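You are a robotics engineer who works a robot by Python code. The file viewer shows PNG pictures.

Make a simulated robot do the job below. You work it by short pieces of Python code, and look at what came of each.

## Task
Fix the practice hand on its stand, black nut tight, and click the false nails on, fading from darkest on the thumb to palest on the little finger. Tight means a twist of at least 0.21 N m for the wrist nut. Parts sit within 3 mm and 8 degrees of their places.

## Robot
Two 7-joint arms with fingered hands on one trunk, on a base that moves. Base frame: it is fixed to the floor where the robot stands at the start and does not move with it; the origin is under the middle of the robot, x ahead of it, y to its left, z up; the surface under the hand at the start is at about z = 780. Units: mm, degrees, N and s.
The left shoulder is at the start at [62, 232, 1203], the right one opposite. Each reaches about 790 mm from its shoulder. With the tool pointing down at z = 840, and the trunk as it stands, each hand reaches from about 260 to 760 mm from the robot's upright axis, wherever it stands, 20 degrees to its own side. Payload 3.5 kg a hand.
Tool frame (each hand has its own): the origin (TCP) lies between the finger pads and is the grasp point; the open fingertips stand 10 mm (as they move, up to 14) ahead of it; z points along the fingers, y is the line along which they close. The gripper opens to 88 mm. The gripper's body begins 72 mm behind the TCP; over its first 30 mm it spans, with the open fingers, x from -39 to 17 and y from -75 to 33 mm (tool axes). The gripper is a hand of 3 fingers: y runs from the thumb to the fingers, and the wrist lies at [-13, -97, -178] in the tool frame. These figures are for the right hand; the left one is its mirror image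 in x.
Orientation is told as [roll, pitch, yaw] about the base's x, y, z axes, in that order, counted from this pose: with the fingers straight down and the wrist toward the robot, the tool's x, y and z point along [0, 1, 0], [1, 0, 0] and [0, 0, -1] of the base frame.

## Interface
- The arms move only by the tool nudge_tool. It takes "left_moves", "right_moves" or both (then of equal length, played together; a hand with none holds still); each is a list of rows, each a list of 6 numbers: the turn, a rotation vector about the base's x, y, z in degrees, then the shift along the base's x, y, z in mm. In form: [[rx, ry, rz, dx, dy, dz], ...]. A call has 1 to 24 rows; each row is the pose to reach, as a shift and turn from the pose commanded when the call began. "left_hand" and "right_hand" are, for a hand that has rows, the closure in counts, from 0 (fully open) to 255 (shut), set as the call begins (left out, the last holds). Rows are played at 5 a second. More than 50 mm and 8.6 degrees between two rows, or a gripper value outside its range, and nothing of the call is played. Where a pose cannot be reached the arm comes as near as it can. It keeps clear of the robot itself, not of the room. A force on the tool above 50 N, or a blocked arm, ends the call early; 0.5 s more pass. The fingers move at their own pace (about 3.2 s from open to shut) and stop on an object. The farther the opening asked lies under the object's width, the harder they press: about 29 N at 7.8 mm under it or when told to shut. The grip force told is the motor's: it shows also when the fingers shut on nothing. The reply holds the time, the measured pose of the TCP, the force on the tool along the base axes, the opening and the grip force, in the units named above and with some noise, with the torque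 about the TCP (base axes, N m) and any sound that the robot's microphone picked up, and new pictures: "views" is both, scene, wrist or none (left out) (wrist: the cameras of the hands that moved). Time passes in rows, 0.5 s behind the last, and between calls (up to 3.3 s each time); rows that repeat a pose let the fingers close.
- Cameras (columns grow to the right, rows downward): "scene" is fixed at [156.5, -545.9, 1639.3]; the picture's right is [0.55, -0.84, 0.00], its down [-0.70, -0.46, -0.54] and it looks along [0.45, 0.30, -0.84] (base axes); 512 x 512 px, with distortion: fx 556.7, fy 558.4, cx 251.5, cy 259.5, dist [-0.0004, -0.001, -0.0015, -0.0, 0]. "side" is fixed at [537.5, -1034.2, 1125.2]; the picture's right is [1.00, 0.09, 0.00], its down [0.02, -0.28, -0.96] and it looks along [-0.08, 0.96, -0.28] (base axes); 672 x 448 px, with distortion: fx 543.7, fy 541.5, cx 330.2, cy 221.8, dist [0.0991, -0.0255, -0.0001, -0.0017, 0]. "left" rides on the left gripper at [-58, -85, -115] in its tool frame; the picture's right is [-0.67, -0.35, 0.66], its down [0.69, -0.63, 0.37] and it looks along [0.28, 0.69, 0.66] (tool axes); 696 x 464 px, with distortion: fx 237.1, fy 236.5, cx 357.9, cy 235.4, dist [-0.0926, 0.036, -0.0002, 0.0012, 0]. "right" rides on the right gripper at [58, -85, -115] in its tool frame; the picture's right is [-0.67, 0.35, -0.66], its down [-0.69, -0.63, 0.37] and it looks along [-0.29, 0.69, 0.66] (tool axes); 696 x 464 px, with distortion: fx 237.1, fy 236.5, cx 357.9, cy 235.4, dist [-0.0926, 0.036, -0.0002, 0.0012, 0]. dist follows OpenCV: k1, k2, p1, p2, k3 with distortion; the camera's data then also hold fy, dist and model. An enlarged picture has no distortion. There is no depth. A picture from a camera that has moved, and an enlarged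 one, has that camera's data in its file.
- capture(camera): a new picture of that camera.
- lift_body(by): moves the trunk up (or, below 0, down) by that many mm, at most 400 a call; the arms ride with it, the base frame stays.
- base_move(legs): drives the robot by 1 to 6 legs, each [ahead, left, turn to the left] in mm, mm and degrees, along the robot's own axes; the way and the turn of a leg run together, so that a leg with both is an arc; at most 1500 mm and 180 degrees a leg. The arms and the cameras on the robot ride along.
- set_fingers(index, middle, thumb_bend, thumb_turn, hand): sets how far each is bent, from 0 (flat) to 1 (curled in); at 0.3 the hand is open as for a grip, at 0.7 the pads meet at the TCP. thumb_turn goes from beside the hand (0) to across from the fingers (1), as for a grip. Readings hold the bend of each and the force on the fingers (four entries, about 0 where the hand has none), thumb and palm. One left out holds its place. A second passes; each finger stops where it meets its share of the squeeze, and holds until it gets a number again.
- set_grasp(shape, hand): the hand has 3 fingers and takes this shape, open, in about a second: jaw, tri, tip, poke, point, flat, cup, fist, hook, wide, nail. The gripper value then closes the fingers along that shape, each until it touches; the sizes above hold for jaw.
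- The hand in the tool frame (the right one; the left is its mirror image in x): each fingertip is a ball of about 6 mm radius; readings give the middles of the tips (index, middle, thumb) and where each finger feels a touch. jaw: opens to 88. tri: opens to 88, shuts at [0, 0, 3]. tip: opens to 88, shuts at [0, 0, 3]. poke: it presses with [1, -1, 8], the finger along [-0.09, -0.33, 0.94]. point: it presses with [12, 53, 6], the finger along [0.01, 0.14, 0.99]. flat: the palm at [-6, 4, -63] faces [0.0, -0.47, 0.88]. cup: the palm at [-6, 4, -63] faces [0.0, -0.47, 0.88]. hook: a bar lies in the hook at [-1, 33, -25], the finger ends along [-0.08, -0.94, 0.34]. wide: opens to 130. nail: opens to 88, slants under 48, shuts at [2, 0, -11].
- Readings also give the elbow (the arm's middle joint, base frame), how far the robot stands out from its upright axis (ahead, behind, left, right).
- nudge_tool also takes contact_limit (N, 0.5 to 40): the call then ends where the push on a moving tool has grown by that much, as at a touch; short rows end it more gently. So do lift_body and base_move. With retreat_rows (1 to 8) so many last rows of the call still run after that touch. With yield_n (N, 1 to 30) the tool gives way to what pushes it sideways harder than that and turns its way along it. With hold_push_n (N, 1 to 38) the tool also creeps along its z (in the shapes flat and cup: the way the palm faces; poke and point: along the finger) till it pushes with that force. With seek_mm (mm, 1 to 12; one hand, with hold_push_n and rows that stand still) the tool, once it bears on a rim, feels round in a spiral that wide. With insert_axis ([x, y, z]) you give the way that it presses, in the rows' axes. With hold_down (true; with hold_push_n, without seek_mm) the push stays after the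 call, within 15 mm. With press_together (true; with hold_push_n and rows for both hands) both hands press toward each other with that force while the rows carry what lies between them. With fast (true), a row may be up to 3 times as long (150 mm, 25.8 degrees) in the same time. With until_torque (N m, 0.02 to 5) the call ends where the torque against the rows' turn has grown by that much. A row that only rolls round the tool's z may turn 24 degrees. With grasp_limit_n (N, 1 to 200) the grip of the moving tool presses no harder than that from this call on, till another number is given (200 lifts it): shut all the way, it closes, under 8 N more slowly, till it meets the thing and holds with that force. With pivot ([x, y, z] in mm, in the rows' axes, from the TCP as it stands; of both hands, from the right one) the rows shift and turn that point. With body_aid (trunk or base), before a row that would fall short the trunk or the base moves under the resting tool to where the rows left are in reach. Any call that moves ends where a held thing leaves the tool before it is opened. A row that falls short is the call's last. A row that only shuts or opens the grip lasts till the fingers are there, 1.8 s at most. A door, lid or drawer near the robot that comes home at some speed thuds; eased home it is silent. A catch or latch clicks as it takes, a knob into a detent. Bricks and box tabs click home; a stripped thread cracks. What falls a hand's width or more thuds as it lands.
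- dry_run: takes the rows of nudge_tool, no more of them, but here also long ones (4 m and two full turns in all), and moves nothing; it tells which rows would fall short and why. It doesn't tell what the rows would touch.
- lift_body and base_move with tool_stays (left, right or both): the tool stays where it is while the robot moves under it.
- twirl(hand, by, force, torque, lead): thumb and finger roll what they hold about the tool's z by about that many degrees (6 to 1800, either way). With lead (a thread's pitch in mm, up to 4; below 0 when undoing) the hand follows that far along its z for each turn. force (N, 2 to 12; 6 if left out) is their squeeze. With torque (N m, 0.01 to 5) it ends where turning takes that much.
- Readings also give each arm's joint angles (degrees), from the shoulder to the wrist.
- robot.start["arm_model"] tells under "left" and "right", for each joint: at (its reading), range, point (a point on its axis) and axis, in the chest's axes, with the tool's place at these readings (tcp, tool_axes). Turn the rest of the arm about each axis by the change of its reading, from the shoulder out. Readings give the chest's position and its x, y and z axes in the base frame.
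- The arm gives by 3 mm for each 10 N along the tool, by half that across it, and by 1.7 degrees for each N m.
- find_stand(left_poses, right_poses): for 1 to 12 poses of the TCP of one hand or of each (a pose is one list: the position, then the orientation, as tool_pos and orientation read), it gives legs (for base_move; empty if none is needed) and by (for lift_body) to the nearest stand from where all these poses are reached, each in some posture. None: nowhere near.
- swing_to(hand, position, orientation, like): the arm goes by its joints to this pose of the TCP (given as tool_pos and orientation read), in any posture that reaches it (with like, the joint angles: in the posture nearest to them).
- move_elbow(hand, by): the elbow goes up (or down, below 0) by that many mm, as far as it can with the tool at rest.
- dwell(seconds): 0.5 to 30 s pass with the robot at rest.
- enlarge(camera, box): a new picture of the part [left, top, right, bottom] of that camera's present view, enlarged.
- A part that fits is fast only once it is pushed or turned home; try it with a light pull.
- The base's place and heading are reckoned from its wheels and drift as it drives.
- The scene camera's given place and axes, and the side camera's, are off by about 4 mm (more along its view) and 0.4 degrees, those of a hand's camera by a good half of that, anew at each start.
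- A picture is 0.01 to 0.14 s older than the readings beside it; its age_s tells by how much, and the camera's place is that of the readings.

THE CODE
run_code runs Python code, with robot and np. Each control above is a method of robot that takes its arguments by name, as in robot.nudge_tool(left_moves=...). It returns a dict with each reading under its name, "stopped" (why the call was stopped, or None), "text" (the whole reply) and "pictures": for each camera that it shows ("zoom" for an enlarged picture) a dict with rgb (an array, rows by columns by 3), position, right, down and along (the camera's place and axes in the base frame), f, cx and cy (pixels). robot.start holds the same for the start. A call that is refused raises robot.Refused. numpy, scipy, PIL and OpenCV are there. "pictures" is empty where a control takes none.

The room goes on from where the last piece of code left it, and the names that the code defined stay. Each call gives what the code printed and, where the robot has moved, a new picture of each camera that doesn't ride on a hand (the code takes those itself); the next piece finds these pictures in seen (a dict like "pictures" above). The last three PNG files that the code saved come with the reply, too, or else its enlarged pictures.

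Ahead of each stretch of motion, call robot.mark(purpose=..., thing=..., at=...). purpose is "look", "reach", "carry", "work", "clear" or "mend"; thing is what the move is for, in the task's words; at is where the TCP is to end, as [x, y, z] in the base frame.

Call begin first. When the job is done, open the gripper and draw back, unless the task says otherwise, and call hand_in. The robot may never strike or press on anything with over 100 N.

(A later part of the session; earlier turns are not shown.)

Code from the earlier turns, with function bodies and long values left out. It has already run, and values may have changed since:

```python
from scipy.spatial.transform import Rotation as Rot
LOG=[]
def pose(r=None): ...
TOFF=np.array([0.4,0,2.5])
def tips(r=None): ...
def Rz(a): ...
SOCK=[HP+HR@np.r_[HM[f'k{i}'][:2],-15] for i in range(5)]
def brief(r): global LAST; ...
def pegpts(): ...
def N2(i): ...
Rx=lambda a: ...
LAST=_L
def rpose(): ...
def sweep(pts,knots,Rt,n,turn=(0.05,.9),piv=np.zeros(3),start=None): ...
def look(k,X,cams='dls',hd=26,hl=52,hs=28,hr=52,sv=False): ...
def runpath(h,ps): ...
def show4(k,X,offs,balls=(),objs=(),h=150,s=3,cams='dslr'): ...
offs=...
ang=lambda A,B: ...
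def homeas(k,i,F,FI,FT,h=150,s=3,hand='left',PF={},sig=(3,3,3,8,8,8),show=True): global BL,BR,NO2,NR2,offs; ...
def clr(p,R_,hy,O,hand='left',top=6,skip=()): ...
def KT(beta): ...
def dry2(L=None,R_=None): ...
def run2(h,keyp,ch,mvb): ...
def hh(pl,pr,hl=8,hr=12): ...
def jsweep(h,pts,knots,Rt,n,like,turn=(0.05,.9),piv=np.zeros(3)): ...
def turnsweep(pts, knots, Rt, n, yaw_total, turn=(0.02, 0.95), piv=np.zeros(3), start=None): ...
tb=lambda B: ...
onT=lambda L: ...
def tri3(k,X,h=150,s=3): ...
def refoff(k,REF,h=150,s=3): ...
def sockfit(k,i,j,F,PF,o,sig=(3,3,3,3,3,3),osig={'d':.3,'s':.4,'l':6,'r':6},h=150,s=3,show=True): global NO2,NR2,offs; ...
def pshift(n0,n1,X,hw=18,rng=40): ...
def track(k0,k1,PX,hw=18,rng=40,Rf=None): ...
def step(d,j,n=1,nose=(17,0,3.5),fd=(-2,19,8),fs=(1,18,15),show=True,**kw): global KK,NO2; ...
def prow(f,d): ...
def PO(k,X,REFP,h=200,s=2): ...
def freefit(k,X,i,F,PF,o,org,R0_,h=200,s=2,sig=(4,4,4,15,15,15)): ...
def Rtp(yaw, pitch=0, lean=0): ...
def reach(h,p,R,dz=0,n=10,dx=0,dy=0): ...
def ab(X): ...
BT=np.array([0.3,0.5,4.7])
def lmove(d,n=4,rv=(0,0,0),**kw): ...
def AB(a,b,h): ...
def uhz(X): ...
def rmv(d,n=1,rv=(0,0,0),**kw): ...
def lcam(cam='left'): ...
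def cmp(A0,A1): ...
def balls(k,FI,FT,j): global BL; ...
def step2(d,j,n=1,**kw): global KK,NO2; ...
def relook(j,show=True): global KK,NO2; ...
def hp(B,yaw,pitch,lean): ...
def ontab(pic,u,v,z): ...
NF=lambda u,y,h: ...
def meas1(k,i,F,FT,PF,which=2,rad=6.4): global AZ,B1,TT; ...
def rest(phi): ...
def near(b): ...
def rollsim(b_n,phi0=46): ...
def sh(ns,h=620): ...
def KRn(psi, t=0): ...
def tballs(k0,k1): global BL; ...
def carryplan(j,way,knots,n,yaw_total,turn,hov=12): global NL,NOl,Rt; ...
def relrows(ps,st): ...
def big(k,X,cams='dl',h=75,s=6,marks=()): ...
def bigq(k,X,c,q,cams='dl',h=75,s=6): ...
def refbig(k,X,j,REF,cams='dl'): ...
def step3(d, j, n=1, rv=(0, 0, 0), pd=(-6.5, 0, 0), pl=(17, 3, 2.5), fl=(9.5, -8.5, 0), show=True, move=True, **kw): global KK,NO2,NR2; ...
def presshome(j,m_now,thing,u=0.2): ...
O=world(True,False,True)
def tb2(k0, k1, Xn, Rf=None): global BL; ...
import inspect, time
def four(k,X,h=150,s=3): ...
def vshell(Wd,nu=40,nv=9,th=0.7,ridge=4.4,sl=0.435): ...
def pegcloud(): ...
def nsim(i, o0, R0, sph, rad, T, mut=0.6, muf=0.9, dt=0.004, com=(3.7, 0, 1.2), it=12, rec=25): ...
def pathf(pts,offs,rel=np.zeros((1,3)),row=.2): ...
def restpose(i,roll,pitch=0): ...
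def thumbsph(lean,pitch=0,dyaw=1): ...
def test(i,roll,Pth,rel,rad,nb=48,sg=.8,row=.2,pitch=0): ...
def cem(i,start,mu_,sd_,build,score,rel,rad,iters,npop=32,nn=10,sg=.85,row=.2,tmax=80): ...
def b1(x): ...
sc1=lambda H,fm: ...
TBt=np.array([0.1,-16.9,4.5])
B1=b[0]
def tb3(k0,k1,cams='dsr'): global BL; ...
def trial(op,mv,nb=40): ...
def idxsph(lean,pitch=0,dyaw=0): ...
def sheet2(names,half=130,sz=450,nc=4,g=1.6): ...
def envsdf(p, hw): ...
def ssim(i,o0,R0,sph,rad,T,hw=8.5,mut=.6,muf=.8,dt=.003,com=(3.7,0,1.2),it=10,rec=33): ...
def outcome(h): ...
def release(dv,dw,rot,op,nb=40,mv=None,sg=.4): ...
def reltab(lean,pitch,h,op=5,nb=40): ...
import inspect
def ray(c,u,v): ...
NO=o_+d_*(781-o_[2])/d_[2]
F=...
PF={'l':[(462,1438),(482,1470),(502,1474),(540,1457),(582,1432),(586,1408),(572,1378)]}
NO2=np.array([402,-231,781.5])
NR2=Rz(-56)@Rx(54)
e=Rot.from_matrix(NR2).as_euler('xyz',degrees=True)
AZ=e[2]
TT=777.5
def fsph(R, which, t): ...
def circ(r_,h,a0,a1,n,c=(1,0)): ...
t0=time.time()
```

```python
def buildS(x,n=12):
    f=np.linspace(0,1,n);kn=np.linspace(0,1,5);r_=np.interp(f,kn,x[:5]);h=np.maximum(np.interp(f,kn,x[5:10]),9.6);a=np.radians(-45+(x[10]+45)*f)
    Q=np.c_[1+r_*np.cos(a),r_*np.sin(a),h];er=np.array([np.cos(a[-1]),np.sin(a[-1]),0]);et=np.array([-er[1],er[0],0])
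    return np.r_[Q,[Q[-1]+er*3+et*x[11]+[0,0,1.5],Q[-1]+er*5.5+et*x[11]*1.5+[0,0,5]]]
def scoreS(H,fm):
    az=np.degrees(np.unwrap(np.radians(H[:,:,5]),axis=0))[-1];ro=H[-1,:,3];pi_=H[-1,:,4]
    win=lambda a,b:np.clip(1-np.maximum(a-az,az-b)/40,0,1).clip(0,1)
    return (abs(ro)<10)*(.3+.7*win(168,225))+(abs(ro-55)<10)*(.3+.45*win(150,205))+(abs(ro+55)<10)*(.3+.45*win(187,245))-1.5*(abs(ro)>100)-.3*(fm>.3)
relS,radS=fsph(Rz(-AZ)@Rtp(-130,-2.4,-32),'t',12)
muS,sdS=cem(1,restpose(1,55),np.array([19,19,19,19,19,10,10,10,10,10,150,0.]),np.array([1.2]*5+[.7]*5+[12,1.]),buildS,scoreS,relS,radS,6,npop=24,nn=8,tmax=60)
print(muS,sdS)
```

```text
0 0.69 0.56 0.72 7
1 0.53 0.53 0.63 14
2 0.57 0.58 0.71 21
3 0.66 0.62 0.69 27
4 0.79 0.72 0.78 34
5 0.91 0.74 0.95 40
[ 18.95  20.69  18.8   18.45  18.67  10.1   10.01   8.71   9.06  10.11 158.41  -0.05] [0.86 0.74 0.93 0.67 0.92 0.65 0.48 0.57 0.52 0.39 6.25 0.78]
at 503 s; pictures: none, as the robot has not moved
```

```python
muS,sdS=cem(1,restpose(1,55),muS,sdS*1.2,buildS,scoreS,relS,radS,6,npop=24,nn=14,tmax=65)
def rep(H):
    az=np.degrees(np.unwrap(np.radians(H[:,:,5]),axis=0))[-1];ro=H[-1,:,3]
    for n,m in (('side+',abs(ro-52)<14),('up',abs(ro)<10),('side-',abs(ro+52)<14),('flip',abs(ro)>100)):
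        if m.any(): print(' ',n,m.mean().round(2),'az',np.percentile(az[m],[0,25,50,75,100]).round(),'pos',H[-1,m,:2].mean(0).round(1),H[-1,m,:2].std(0).round(1))
print(muS,sdS);H,fm,of=test(1,55,buildS(muS),relS,radS,nb=96,sg=.8);rep(H);print(np.percentile(fm,[50,90,100]))
print(np.median(H[::2],1).round(0));print(buildS(muS).round(1))
```

```text
0 0.82 0.67 0.8 10
1 0.68 0.65 0.72 19
2 0.68 0.68 0.76 29
3 0.74 0.75 0.85 40
4 0.8 0.79 0.85 51
5 0.85 0.8 0.86 60
[ 19.59  19.57  18.51  17.44  17.95  10.22   9.68   8.21   8.52  10.02 158.67  -0.83] [1.23 0.66 0.78 0.53 0.59 0.61 0.5  0.7  0.63 0.36 5.09 0.83]
  side+ 0.18 az [211. 216. 220. 222. 232.] pos [0.6 8.3] [0.7 0.4]
  up 0.78 az [ 52. 176. 181. 185. 215.] pos [-3.6  1.8] [5.2 2.7]
  side- 0.04 az [65. 76. 84. 91. 98.] pos [-8.8  1.3] [4.4 2.3]
[0.03 0.26 1.26]
[[   0.    0.    5.   55.    2.   -0.]
 [   1.   -0.    5.   55.    2.   12.]
 [   2.   -0.    5.   54.    3.   33.]
 [   4.    0.    5.   53.    4.   55.]
 [   5.    1.    5.   53.    5.   81.]
 [   5.    3.    5.   50.    8.  103.]
 [   1.    5.    6.   15.   26.  104.]
 [  -1.    4.    6.    1.   29.  120.]
 [  -1.    4.    6.    0.   29.  141.]
 [  -2.    3.    6.    0.   29.  160.]
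 [  -2.    3.    6.   -0.   29.  111.]
 [  -2.    3.    6.    0.   29. -141.]
 [  -2.    3.    6.    0.   29. -141.]
 [  -2.    3.    6.    0.   29. -141.]
 [  -2.    3.    6.    0.   29. -141.]
 [  -2.    3.    6.    0.   29. -141.]]
[[ 14.9 -13.9  10.2]
 [ 18.5  -8.7  10. ]
 [ 20.4  -2.7   9.8]
 [ 20.1   3.6   9.6]
 [ 17.7   9.3   9.6]
 [ 13.6  13.8   9.6]
 [  8.4  16.7   9.6]
 [  2.7  17.8   9.6]
 [ -3.   17.1   9.6]
 [ -8.2  15.    9.6]
 [-12.6  11.4   9.6]
 [-15.7   6.5  10. ]
 [-18.2   8.4  11.5]
 [-20.4   9.7  15. ]]
at 503 s; pictures: none, as the robot has not moved
```

```python
PS_=buildS(muS);Rs=Rtp(-130,-2.4,-32);print(TBt,TOFF)
for r_ in LOG[::-1]:
    if 'left_fingertips' in r_ and 15<r_['left_finger_gap']<45: print(r_['left_finger_gap'],r_['left_fingertips'][0],r_['left_fingertips'][2],r_['t'])
    if r_['t']<430: break
tb_=np.array([0.3,-22,4.2])
for q in PS_[::2]:
    pk=NF(*q)-Rs@tb_;print(pk.round(0),clr(pk,Rs,22,O,top=2,skip=('table',)))
p,R=pose(LAST);s0=NF(13.5,-15.5,13.5)
ps=sweep([np.array([462,-181,884]),np.array([412,-190,874]),np.array([394,-225,832]),s0],[0,.2,.48,.76,1],Rs,13,turn=(.05,.85),piv=tb_,start=(p,R))
for p_,R_ in ps: print((p_+R_@tb_).round(0),clr(p_,R_,22,O,top=2))
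print(runpath('left',ps));print(dry2(ps));print(hh(ps,[rpose()]*len(ps),22))
print(runpath('left',ps+[(NF(*q)-Rs@tb_,Rs) for q in PS_]))
```

```text
[  0.1 -16.9   4.5] [0.4 0.  2.5]
18.9 [-0.1, 15.2, 3.4] [0.7, -16.1, 2.4] 492.0
18.9 [-0.1, 15.2, 3.4] [0.7, -16.1, 2.4] 490.6
18.9 [-0.1, 15.2, 3.4] [0.7, -16.1, 2.4] 488.1
16.1 [0.5, 13.0, 3.4] [0.2, -14.0, 3.0] 484.2
16.1 [0.5, 13.0, 3.4] [0.2, -14.0, 3.0] 483.8
15.1 [0.5, 13.0, 3.4] [-0.4, -12.6, 2.2] 483.2
17.4 [-0.2, 15.5, 3.3] [-0.3, -16.3, 3.2] 482.3
17.4 [-0.2, 15.5, 3.3] [-0.3, -16.3, 3.2] 480.9
17.4 [-0.2, 15.5, 3.3] [-0.3, -16.3, 3.2] 478.6
17.2 [0.2, 13.8, 3.1] [-0.4, -15.1, 2.2] 475.3
21.6 [0.0, 15.7, 3.3] [-0.7, -17.4, 2.2] 474.5
21.6 [0.0, 15.7, 3.3] [-0.7, -17.4, 2.2] 472.4
21.6 [0.0, 15.7, 3.3] [-0.7, -17.4, 2.2] 470.6
17.2 [-1.2, 14.3, 2.6] [-0.2, -15.6, 2.9] 462.6
16.7 [-1.2, 14.3, 2.6] [0.2, -14.1, 2.5] 462.0
19.2 [-1.1, 12.0, 2.4] [0.5, -11.0, 1.1] 461.4
15.5 [0.3, 12.1, 3.1] [-0.3, -9.8, 0.9] 460.3
18.1 [-0.4, 14.3, 3.0] [-1.5, -12.5, 2.4] 458.9
22.6 [-0.2, 17.8, 4.3] [-0.4, -17.2, 1.9] 457.8
16.5 [0.1, 15.0, 3.8] [0.2, -16.1, 2.9] 447.5
17.4 [0.1, 15.0, 3.8] [-0.5, -14.7, 1.8] 445.9
17.2 [0.2, 14.3, 3.1] [0.2, -15.1, 2.6] 436.2
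17.1 [0.2, 14.3, 3.1] [0.2, -15.1, 2.6] 435.8
21.2 [-0.3, 16.9, 4.7] [-0.3, -16.8, 2.1] 434.7
18.0 [-0.1, 14.7, 3.2] [1.2, -15.7, 1.4] 432.6
17.9 [-0.1, 14.7, 3.2] [1.2, -15.7, 1.4] 430.3
[ 385. -267.  792.] [(34.0, 'thenar', 'orange'), (35.1, 'tm', 'cap2')]
[ 397. -266.  792.] [(22.5, 'thenar', 'orange'), (23.3, 'tm', 'cap2')]
[ 406. -257.  791.] [(17.1, 'thenar', 'orange'), (17.9, 'tm', 'cap2')]
[ 407. -245.  791.] [(20.0, 'thenar', 'orange'), (21.6, 'tm', 'cap2')]
[ 401. -235.  791.] [(29.4, 'thenar', 'orange'), (30.0, 'tj', 'cap2')]
[ 391. -230.  791.] [(39.1, 'tj', 'cap2'), (39.9, 't1', 'cap2')]
[ 385. -227.  793.] [(43.5, 'tj', 'cap2'), (44.4, 't1', 'cap2')]
[ 497. -174.  876.] [(23.4, 'inail', 'pink'), (24.0, 'tnail', 'f4')]
[ 485. -177.  880.] [(26.5, 'tnail', 'f4'), (26.8, 'inail', 'pink')]
[ 470. -179.  883.] [(29.6, 'inail', 'orange'), (30.7, 'i0', 'orange')]
[ 453. -182.  884.] [(29.8, 'inail', 'orange'), (29.9, 't0', 'pink')]
[ 433. -185.  881.] [(29.2, 'tnail', 'pink'), (30.9, 't0', 'pink')]
[ 416. -188.  876.] [(34.6, 'tnail', 'pink'), (37.6, 't0', 'pink')]
[ 405. -196.  867.] [(32.8, 'tnail', 'orange'), (34.1, 't0', 'orange')]
[ 397. -211.  850.] [(30.0, 'tnail', 'orange'), (31.3, 't0', 'orange')]
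[ 394. -224.  833.] [(32.4, 't0', 'orange'), (32.6, 'tnail', 'orange')]
[ 394. -234.  819.] [(31.5, 'tnail', 'table'), (32.5, 'tj', 'orange')]
[ 395. -243.  806.] [(19.0, 'tnail', 'table'), (21.3, 't0', 'table')]
[ 397. -249.  797.] [(9.5, 'tnail', 'table'), (11.8, 't0', 'table')]
[ 399. -252.  791.] [(3.7, 'tnail', 'table'), (6.0, 't0', 'table')]
err 0 minmg 14 endmg 30 zw 949 q [  58.   64. -106.  114.    6.    1.   -1.] elb [ 383.   70. 1151.] wr [ 385. -134.  949.]
every row is in reach
[342, 340, 338, 337, 337, 338, 334, 324, 315, 308, 302, 297, 294]
err 0 minmg 14 endmg 30 zw 945 q [  56.   70. -106.  114.    2.    7.   -4.] elb [ 366.   97. 1166.] wr [387. -92. 950.]
at 503 s; pictures: scene, side
```

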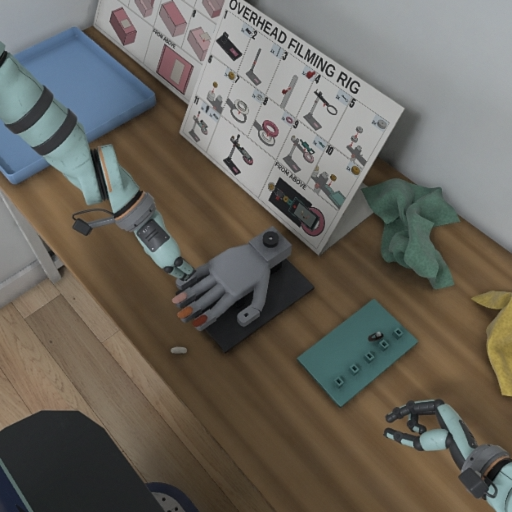

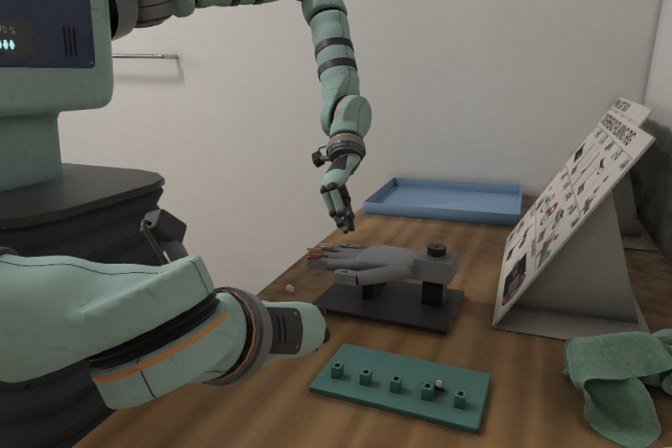

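```python
for yw,ln in ((-145,-40),(-145,-50),(-155,-45)):
    Rs=Rtp(yw,-2.4,ln);rel,rad=fsph(Rz(-AZ)@Rs,'t',13)
    print(yw,ln,min(clr(NF(*q)-Rs@tb_,Rs,22,O,top=1,skip=('table',)) for q in PS_),(rel[:,2]-rad).min())
    print(runpath('left',sweep([np.array([462,-181,884]),np.array([412,-190,874]),np.array([394,-225,832]),s0],[0,.2,.48,.76,1],Rs,13,turn=(.05,.85),piv=tb_,start=(p,R))))
    H,fm,of=test(1,55,PS_,rel,rad,nb=96,sg=.8);rep(H);print(np.percentile(fm,[50,90,100]))
look(230,NO,'dlsr');offs={k.replace('229','230'):v for k,v in offs.items()};show4(230,NO,offs,(),[NO2+N2(1)@NR2.T,NO2+pegpts()@NR2.T],150,3,cams='dslr')
```

```text
-145 -40 [(17.1, 'tm', 'cap2')] -7.887137477015579
err 0 minmg 14 endmg 35 zw 935 q [  58.   64. -108.  109.   -5.   17.  -13.] elb [ 384.   70. 1152.] wr [ 404. -117.  935.]
  side+ 0.18 az [  1. 212. 217. 219. 225.] pos [0.8 8. ] [0.8 2. ]
  up 0.77 az [ -3. 178. 180. 184. 212.] pos [-2.7  2.2] [3.  2.1]
  side- 0.05 az [106. 119. 125. 126. 134.] pos [-7.2 -0.1] [3.5 1.1]
[0.02 0.22 0.69]
-145 -50 [(23.6, 'tm', 'cap2')] -7.428833528419736
err 0 minmg 14 endmg 37 zw 914 q [ 47.  65. -98. 107.   1.  21. -33.] elb [ 355.   93. 1126.] wr [389. -98. 914.]
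  side+ 0.21 az [  0. 212. 216. 217. 236.] pos [0.7 7.5] [1.1 2.7]
  up 0.73 az [106. 176. 180. 189. 221.] pos [-3.  2.] [3.  2.7]
  side- 0.05 az [117. 121. 128. 128. 135.] pos [-5.9  1.6] [2.1 1.8]
[0.02 0.14 0.67]
-155 -45 [(16.3, 'tm', 'cap2')] -7.684120861192939
err 0 minmg 14 endmg 39 zw 925 q [  58.   63. -108.  104.  -13.   30.  -21.] elb [ 385.   67. 1149.] wr [ 421. -109.  925.]
  side+ 0.14 az [  0. 216. 217. 221. 230.] pos [0.4 7.1] [0.6 3.1]
  up 0.78 az [101. 177. 180. 188. 211.] pos [-3.2  1.7] [3.3 2.4]
  side- 0.07 az [ 52. 111. 137. 153. 180.] pos [-5.9 -0.2] [2.9 4. ]
[0.03 0.2  0.85]
at 503 s; pictures: v408.png
```

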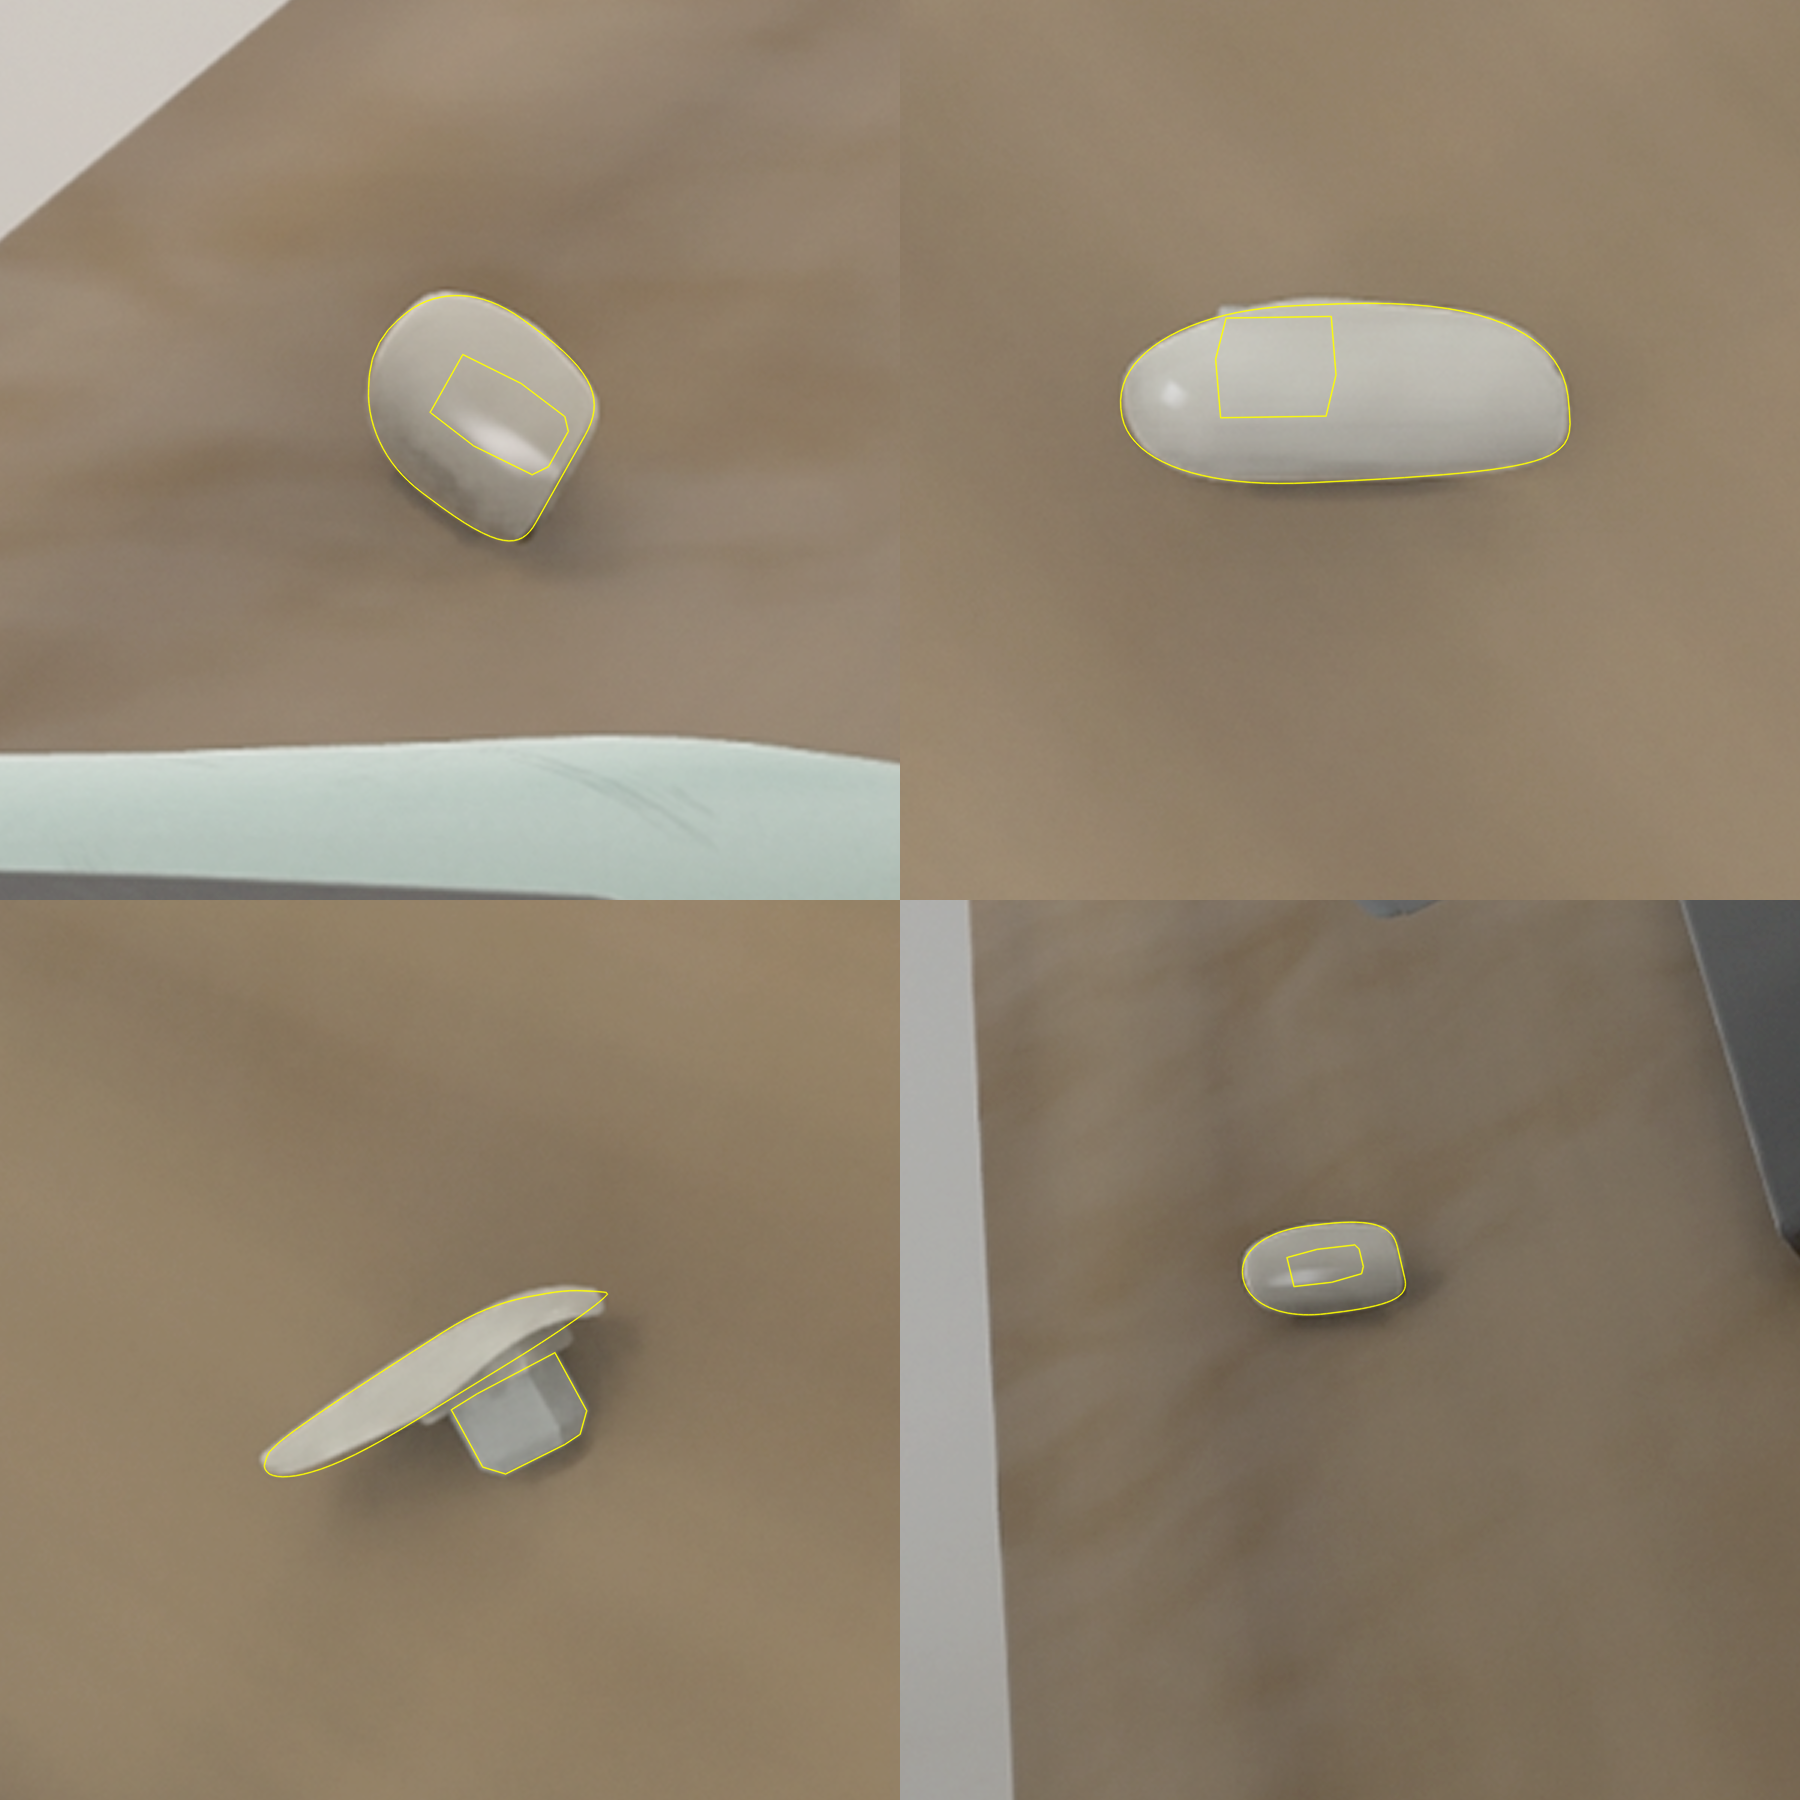

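```python
Rs=Rtp(-146,-2.4,-50);p,R=pose(LAST)
ps=sweep([np.array([462,-179,884]),np.array([415,-188,872]),np.array([396,-222,832]),s0],[0,.2,.48,.76,1],Rs,13,turn=(.05,.85),piv=tb_,start=(p,R))
print(min(clr(p_,R_,22,O,top=1,skip=('table',)) for p_,R_ in ps),max(ang(a[1],b[1]) for a,b in zip([(p,R)]+ps,ps)),dry2(ps))
robot.mark(purpose='mend',thing='white false nail',at=ps[-1][0].round(1).tolist())
r=robot.nudge_tool(left_moves=relrows(ps,(p,R)),left_hand=178,grasp_limit_n=1.6);brief(r);print(r['chest position'],r['left_joint angles'])
NO=NF(8,-5,7);look(231,NO,'dlsr');four(231,NO)
```

```text
[(23.4, 'inail', 'pink')] 5.880556184793815 every row is in reach
t: 505.9 | tool_pos: [379.3, -261.5, 795.6] | orientation: [50.2, -2.6, -145.9] | wrist_force: [-0.6, 1.1, -0.8] | ft_torque: [-0.01, 0.0, 0.0] | finger_gap: 25.8 | gripper_force: 0.0 | finger forces: [0.1, 0.1, 0.0, 0.0, 0.1, 0.0] | fingertips: [[-0.4, 18.8, 2.4], [7.2, -2.6, -39.5], [-0.2, -20.2, 3.1]] | joint angles: [52.5, 64.6, -106.0, 106.6, 14.1, 24.2, -46.2]
[29.5, -318.0, 1223.1] [52.5, 64.6, -106.0, 106.6, 14.1, 24.2, -46.2]
at 506 s; pictures: scene, side, v409.png
```

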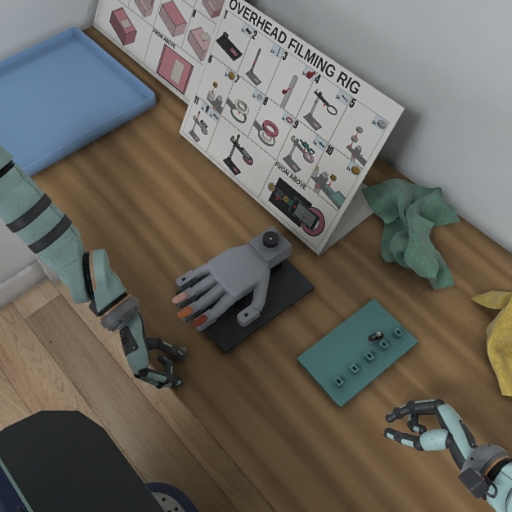

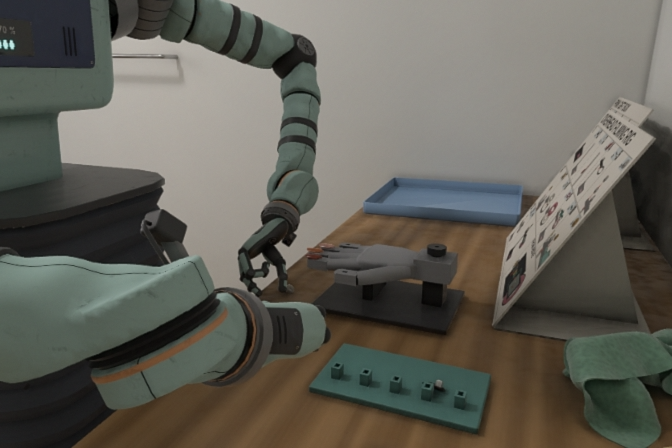

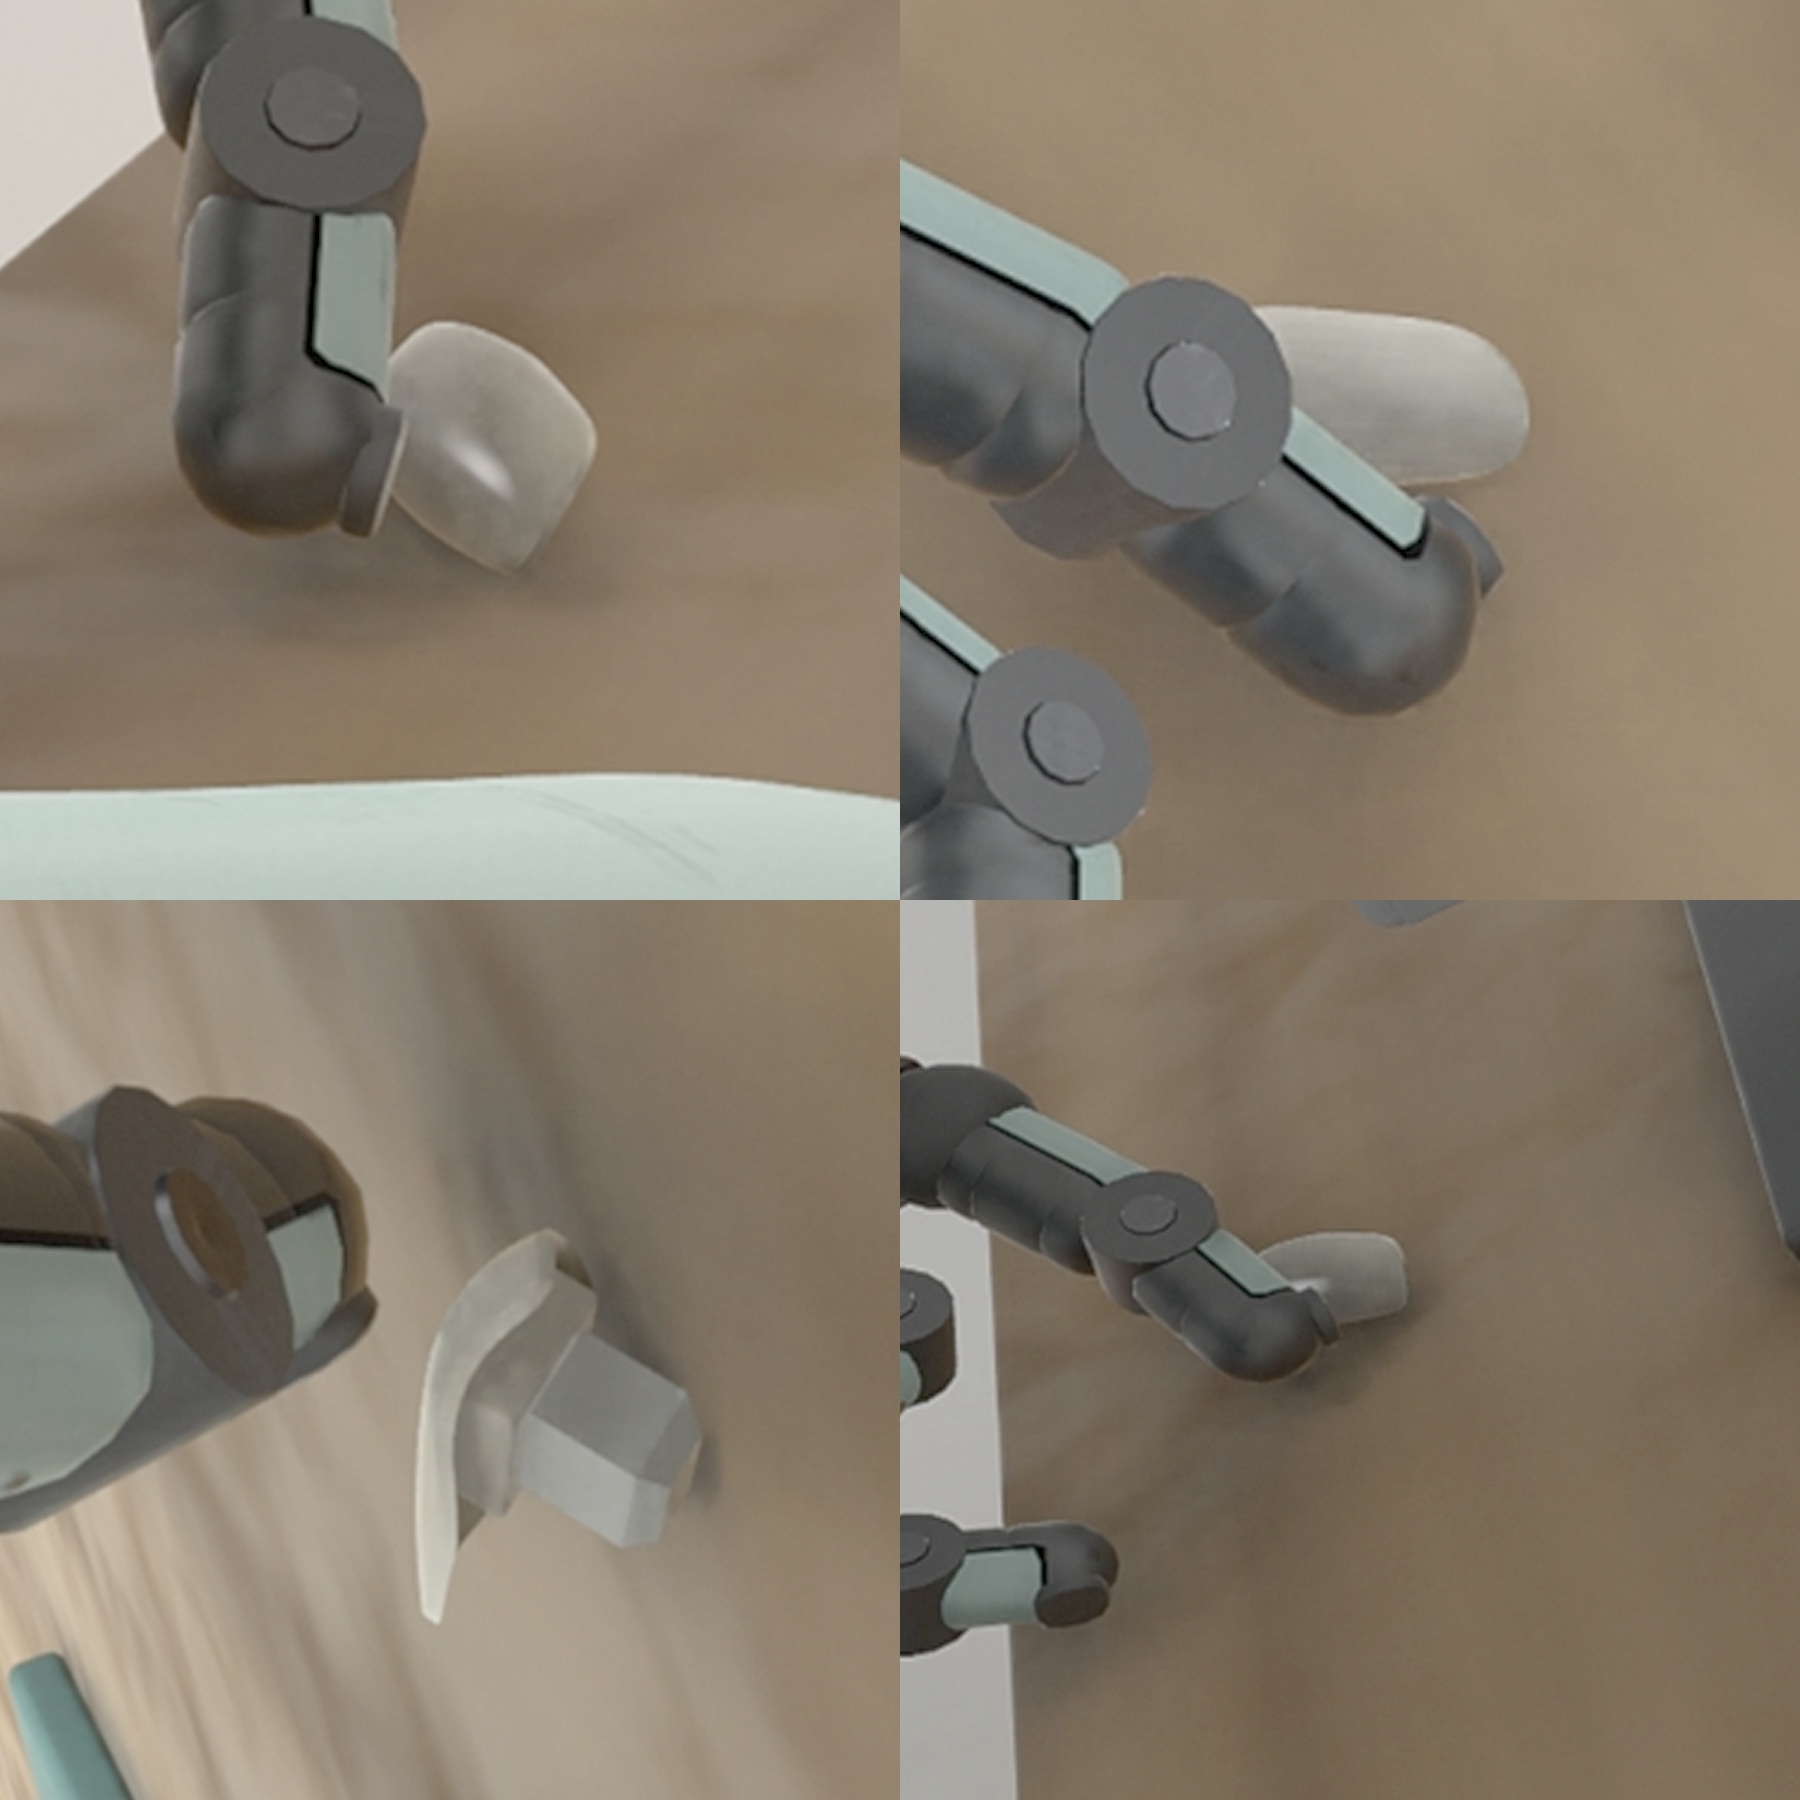

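```python
F={'d':[(440,321),(405,338),(490,333),(540,365),(580,410),(596,440),(565,503),(515,573),(470,556),(420,526)],
's':[(1270,307),(1370,312),(1450,323),(1505,358),(1528,410),(1515,458),(1470,478),(1410,483)],
'l':[(548,1230),(500,1255),(450,1310),(425,1365),(416,1470),(420,1605),(438,1623),(452,1565)],
'r':[(1275,1243),(1340,1233),(1392,1238),(1406,1285),(1395,1310),(1350,1321)]}
PF={'l':[(640,1361),(686,1390),(700,1434),(660,1537),(624,1547),(570,1518)]}
FT={'d':[(174,420),(180,468),(205,508),(250,533),(300,535),(330,526)],'s':[(1300,688),(1350,713),(1400,711),(1445,685),(1472,640),(1479,595)],'l':[(215,1098),(265,1103),(315,1135),(352,1183),(367,1235)],'r':[(1225,1371),(1260,1382),(1295,1372),(1315,1348)]}
meas1(231,1,F,FT,PF);print(offs,tips()[2],B1)
```

```text
nail [-0.11 -0.08 -0.46 -0.06 -0.44 -0.  ] peg tip [-0.07 -0.08 -6.46] cost 22.0 {'d231_n': [-1.8, 1.0], 's231_n': [1.3, 1.5], 'l231_n': [-10.4, 17.9], 'r231_n': [-7.9, -19.5]}
nail in left tool [-13.66 -37.45   0.04] [-57.62  69.96 127.74]
nail in right tool [112.7   80.12 340.23] [150.08   4.58  21.36]
(np.float64(6.49), np.float64(0.56))
[ 404.49 -231.84  781.71] [ 55.11  -1.52 -56.47]
lowest 777.1953758900426 777.1592983173955 787.3277945512476
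ball rel [ 10.13 -16.81  11.84] in nail [10.32 -3.83 17.82]
{'d231_n': array([-1.76,  0.95]), 's231_n': array([1.32, 1.48]), 'l231_n': array([-10.37,  17.92]), 'r231_n': array([ -7.89, -19.55])} [ 397.79 -252.17  789.59] [ 396.08 -249.57  789.04]
at 506 s; pictures: v410.png
```

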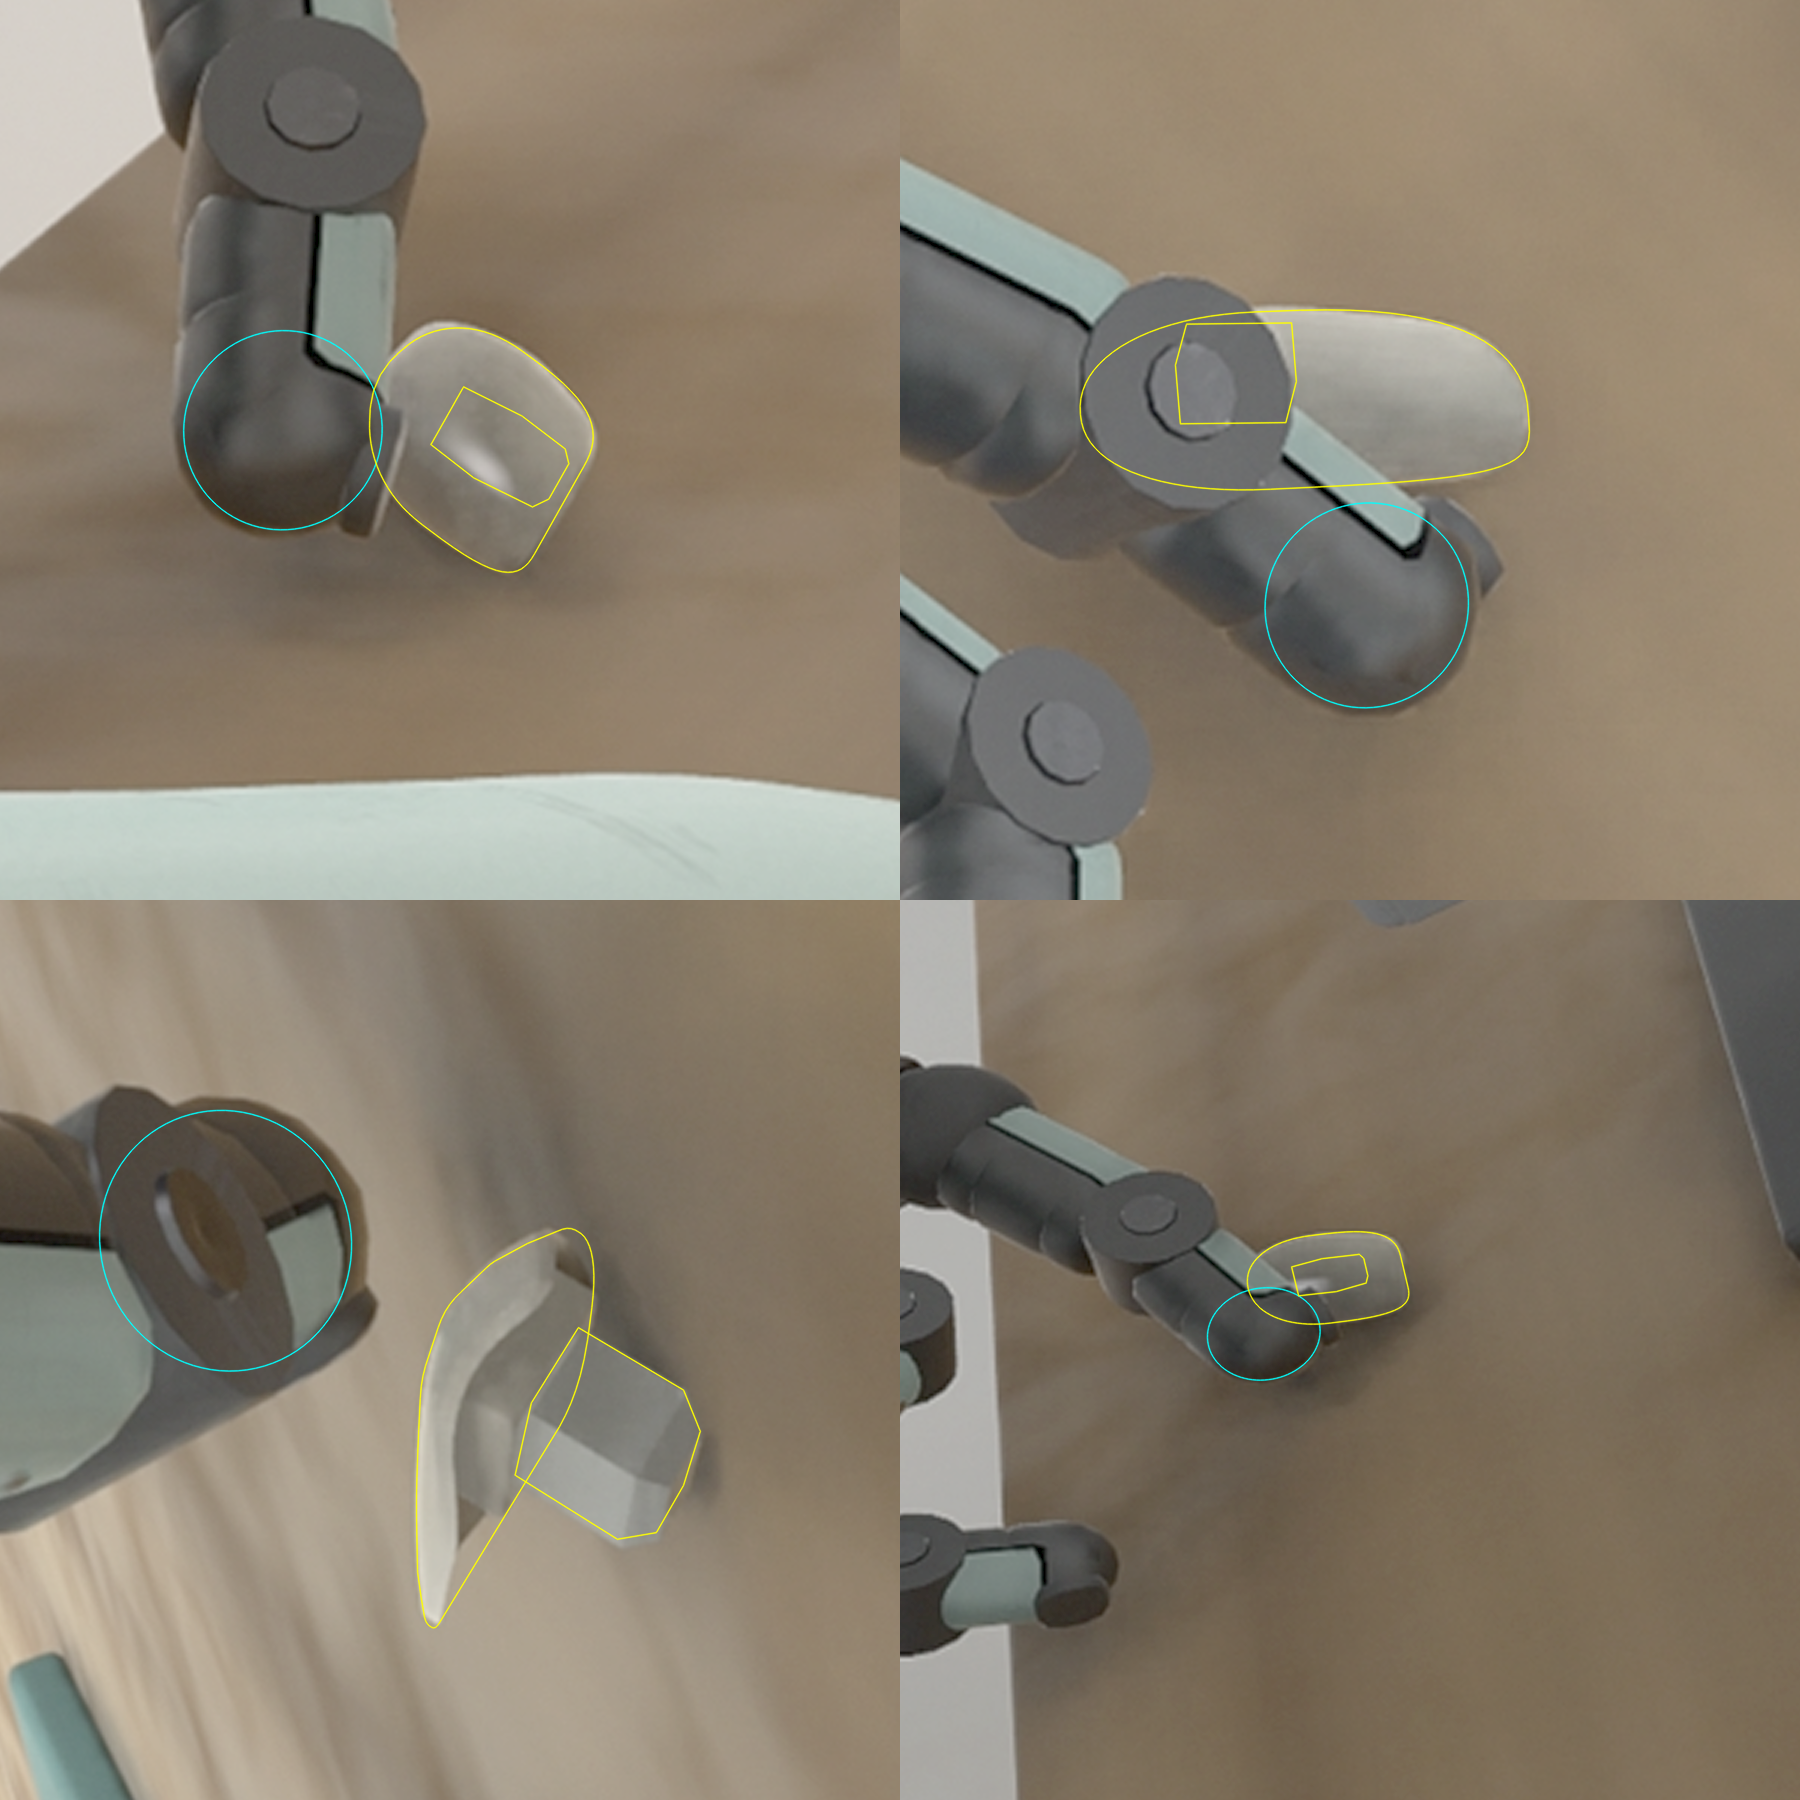

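```python
Rl=Rz(-AZ)@pose(LAST)[1];rel,rad=fsph(Rl,'t',15)
relS=np.r_[rel,np.array([[3.2,-5.4,3.5],[-3.2,-5.4,3.5],[0,-5.8,1.5],[0,39.3,-.3]])@Rl.T];radS=rad+[1.3,1.3,1.3,5.75]
def buildS(x,n=12):
    f=np.linspace(0,1,n);kn=np.linspace(0,1,5);r_=np.interp(f,kn,x[:5]);h=np.interp(f,kn,np.maximum(x[5:10],9.2));a=np.radians(-45+(x[10]+45)*f)
    Q=np.c_[1+r_*np.cos(a),r_*np.sin(a),h];er=np.array([np.cos(a[-1]),np.sin(a[-1]),0]);et=np.array([-er[1],er[0],0])
    return np.r_[Q,[Q[-1]+er*3+et*x[11]+[0,0,1.5],Q[-1]+er*5.5+et*x[11]*1.5+[0,0,5]]]
muS[5:10]=[10,9.6,9.4,9.4,9.8]
muS,sdS=cem(1,restpose(1,55),muS,np.array([.8]*5+[.4]*5+[6,.8]),buildS,scoreS,relS,radS,6,npop=24,nn=12,tmax=60,sg=.75)
print(muS,sdS);H,fm,of=test(1,55,buildS(muS),relS,radS,nb=96,sg=.8);rep(H);print(np.percentile(fm,[50,90,100]));print(buildS(muS).round(1))
```

```text
0 0.7 0.63 0.73 11
1 0.79 0.66 0.76 22
2 0.8 0.78 0.85 32
3 0.67 0.63 0.69 43
4 0.97 0.82 0.92 55
5 0.93 0.85 0.95 65
[ 19.62  18.73  19.23  17.86  17.26   9.42   8.99   9.03   9.33   9.66 155.94  -1.08] [0.66 0.65 0.53 0.8  0.79 0.37 0.37 0.35 0.36 0.59 4.5  0.51]
  side+ 0.11 az [ 81. 215. 219. 220. 228.] pos [1.3 7.9] [1.2 2.5]
  up 0.74 az [ 59. 185. 199. 212. 227.] pos [-3.2  1.5] [2.2 2.5]
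  side- 0.15 az [ -5. 129. 181. 185. 189.] pos [-5.1  0.7] [8.1 7.3]
[0.02 0.13 0.69]
[[ 14.9 -13.9   9.4]
 [ 18.2  -8.7   9.3]
 [ 19.8  -2.8   9.3]
 [ 19.5   3.2   9.2]
 [ 17.7   8.9   9.2]
 [ 14.2  13.8   9.2]
 [  9.1  17.1   9.2]
 [  3.3  18.3   9.3]
 [ -2.5  17.6   9.3]
 [ -7.7  15.4   9.4]
 [-11.9  11.8   9.5]
 [-14.8   7.    9.7]
 [-17.1   9.2  11.2]
 [-19.1  10.8  14.7]]
at 506 s; pictures: none, as the robot has not moved
```

```python
PS_=np.r_[buildS(muS),[[-17,14.5,17],[-14,16.5,17.5]]]
rows=[[0,0,0,*(NF(*q)-B1).round(2)] for q in PS_];p,R=pose(LAST)
robot.mark(purpose='mend',thing='white false nail',at=(p+rows[-1][3:]).round(1).tolist())
r=robot.nudge_tool(left_moves=[list(map(float,a)) for a in rows]);brief(r);print(r['chest position'],r['left_joint angles'],pose(LAST)[0]-p-rows[-1][3:])
NO=NF(-8,1,9);look(232,NO,'dlsr');four(232,NO)
```

```text
t: 509.5 | tool_pos: [392.9, -222.7, 800.2] | orientation: [50.3, -2.5, -145.9] | wrist_force: [-0.4, -0.4, -0.4] | ft_torque: [0.0, 0.01, -0.03] | finger_gap: 25.8 | gripper_force: 0.0 | finger forces: [0.0, 0.1, 0.0, 0.1, 0.0, 0.0] | fingertips: [[-0.4, 18.8, 2.4], [7.2, -2.6, -39.5], [-0.2, -20.2, 3.1]] | joint angles: [55.6, 69.2, -110.6, 105.4, 11.9, 31.9, -48.2]
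[30.8, -318.3, 1221.2] [55.6, 69.2, -110.6, 105.4, 11.9, 31.9, -48.2] [-0.84  0.28 -1.06]
at 510 s; pictures: scene, side, v411.png
```

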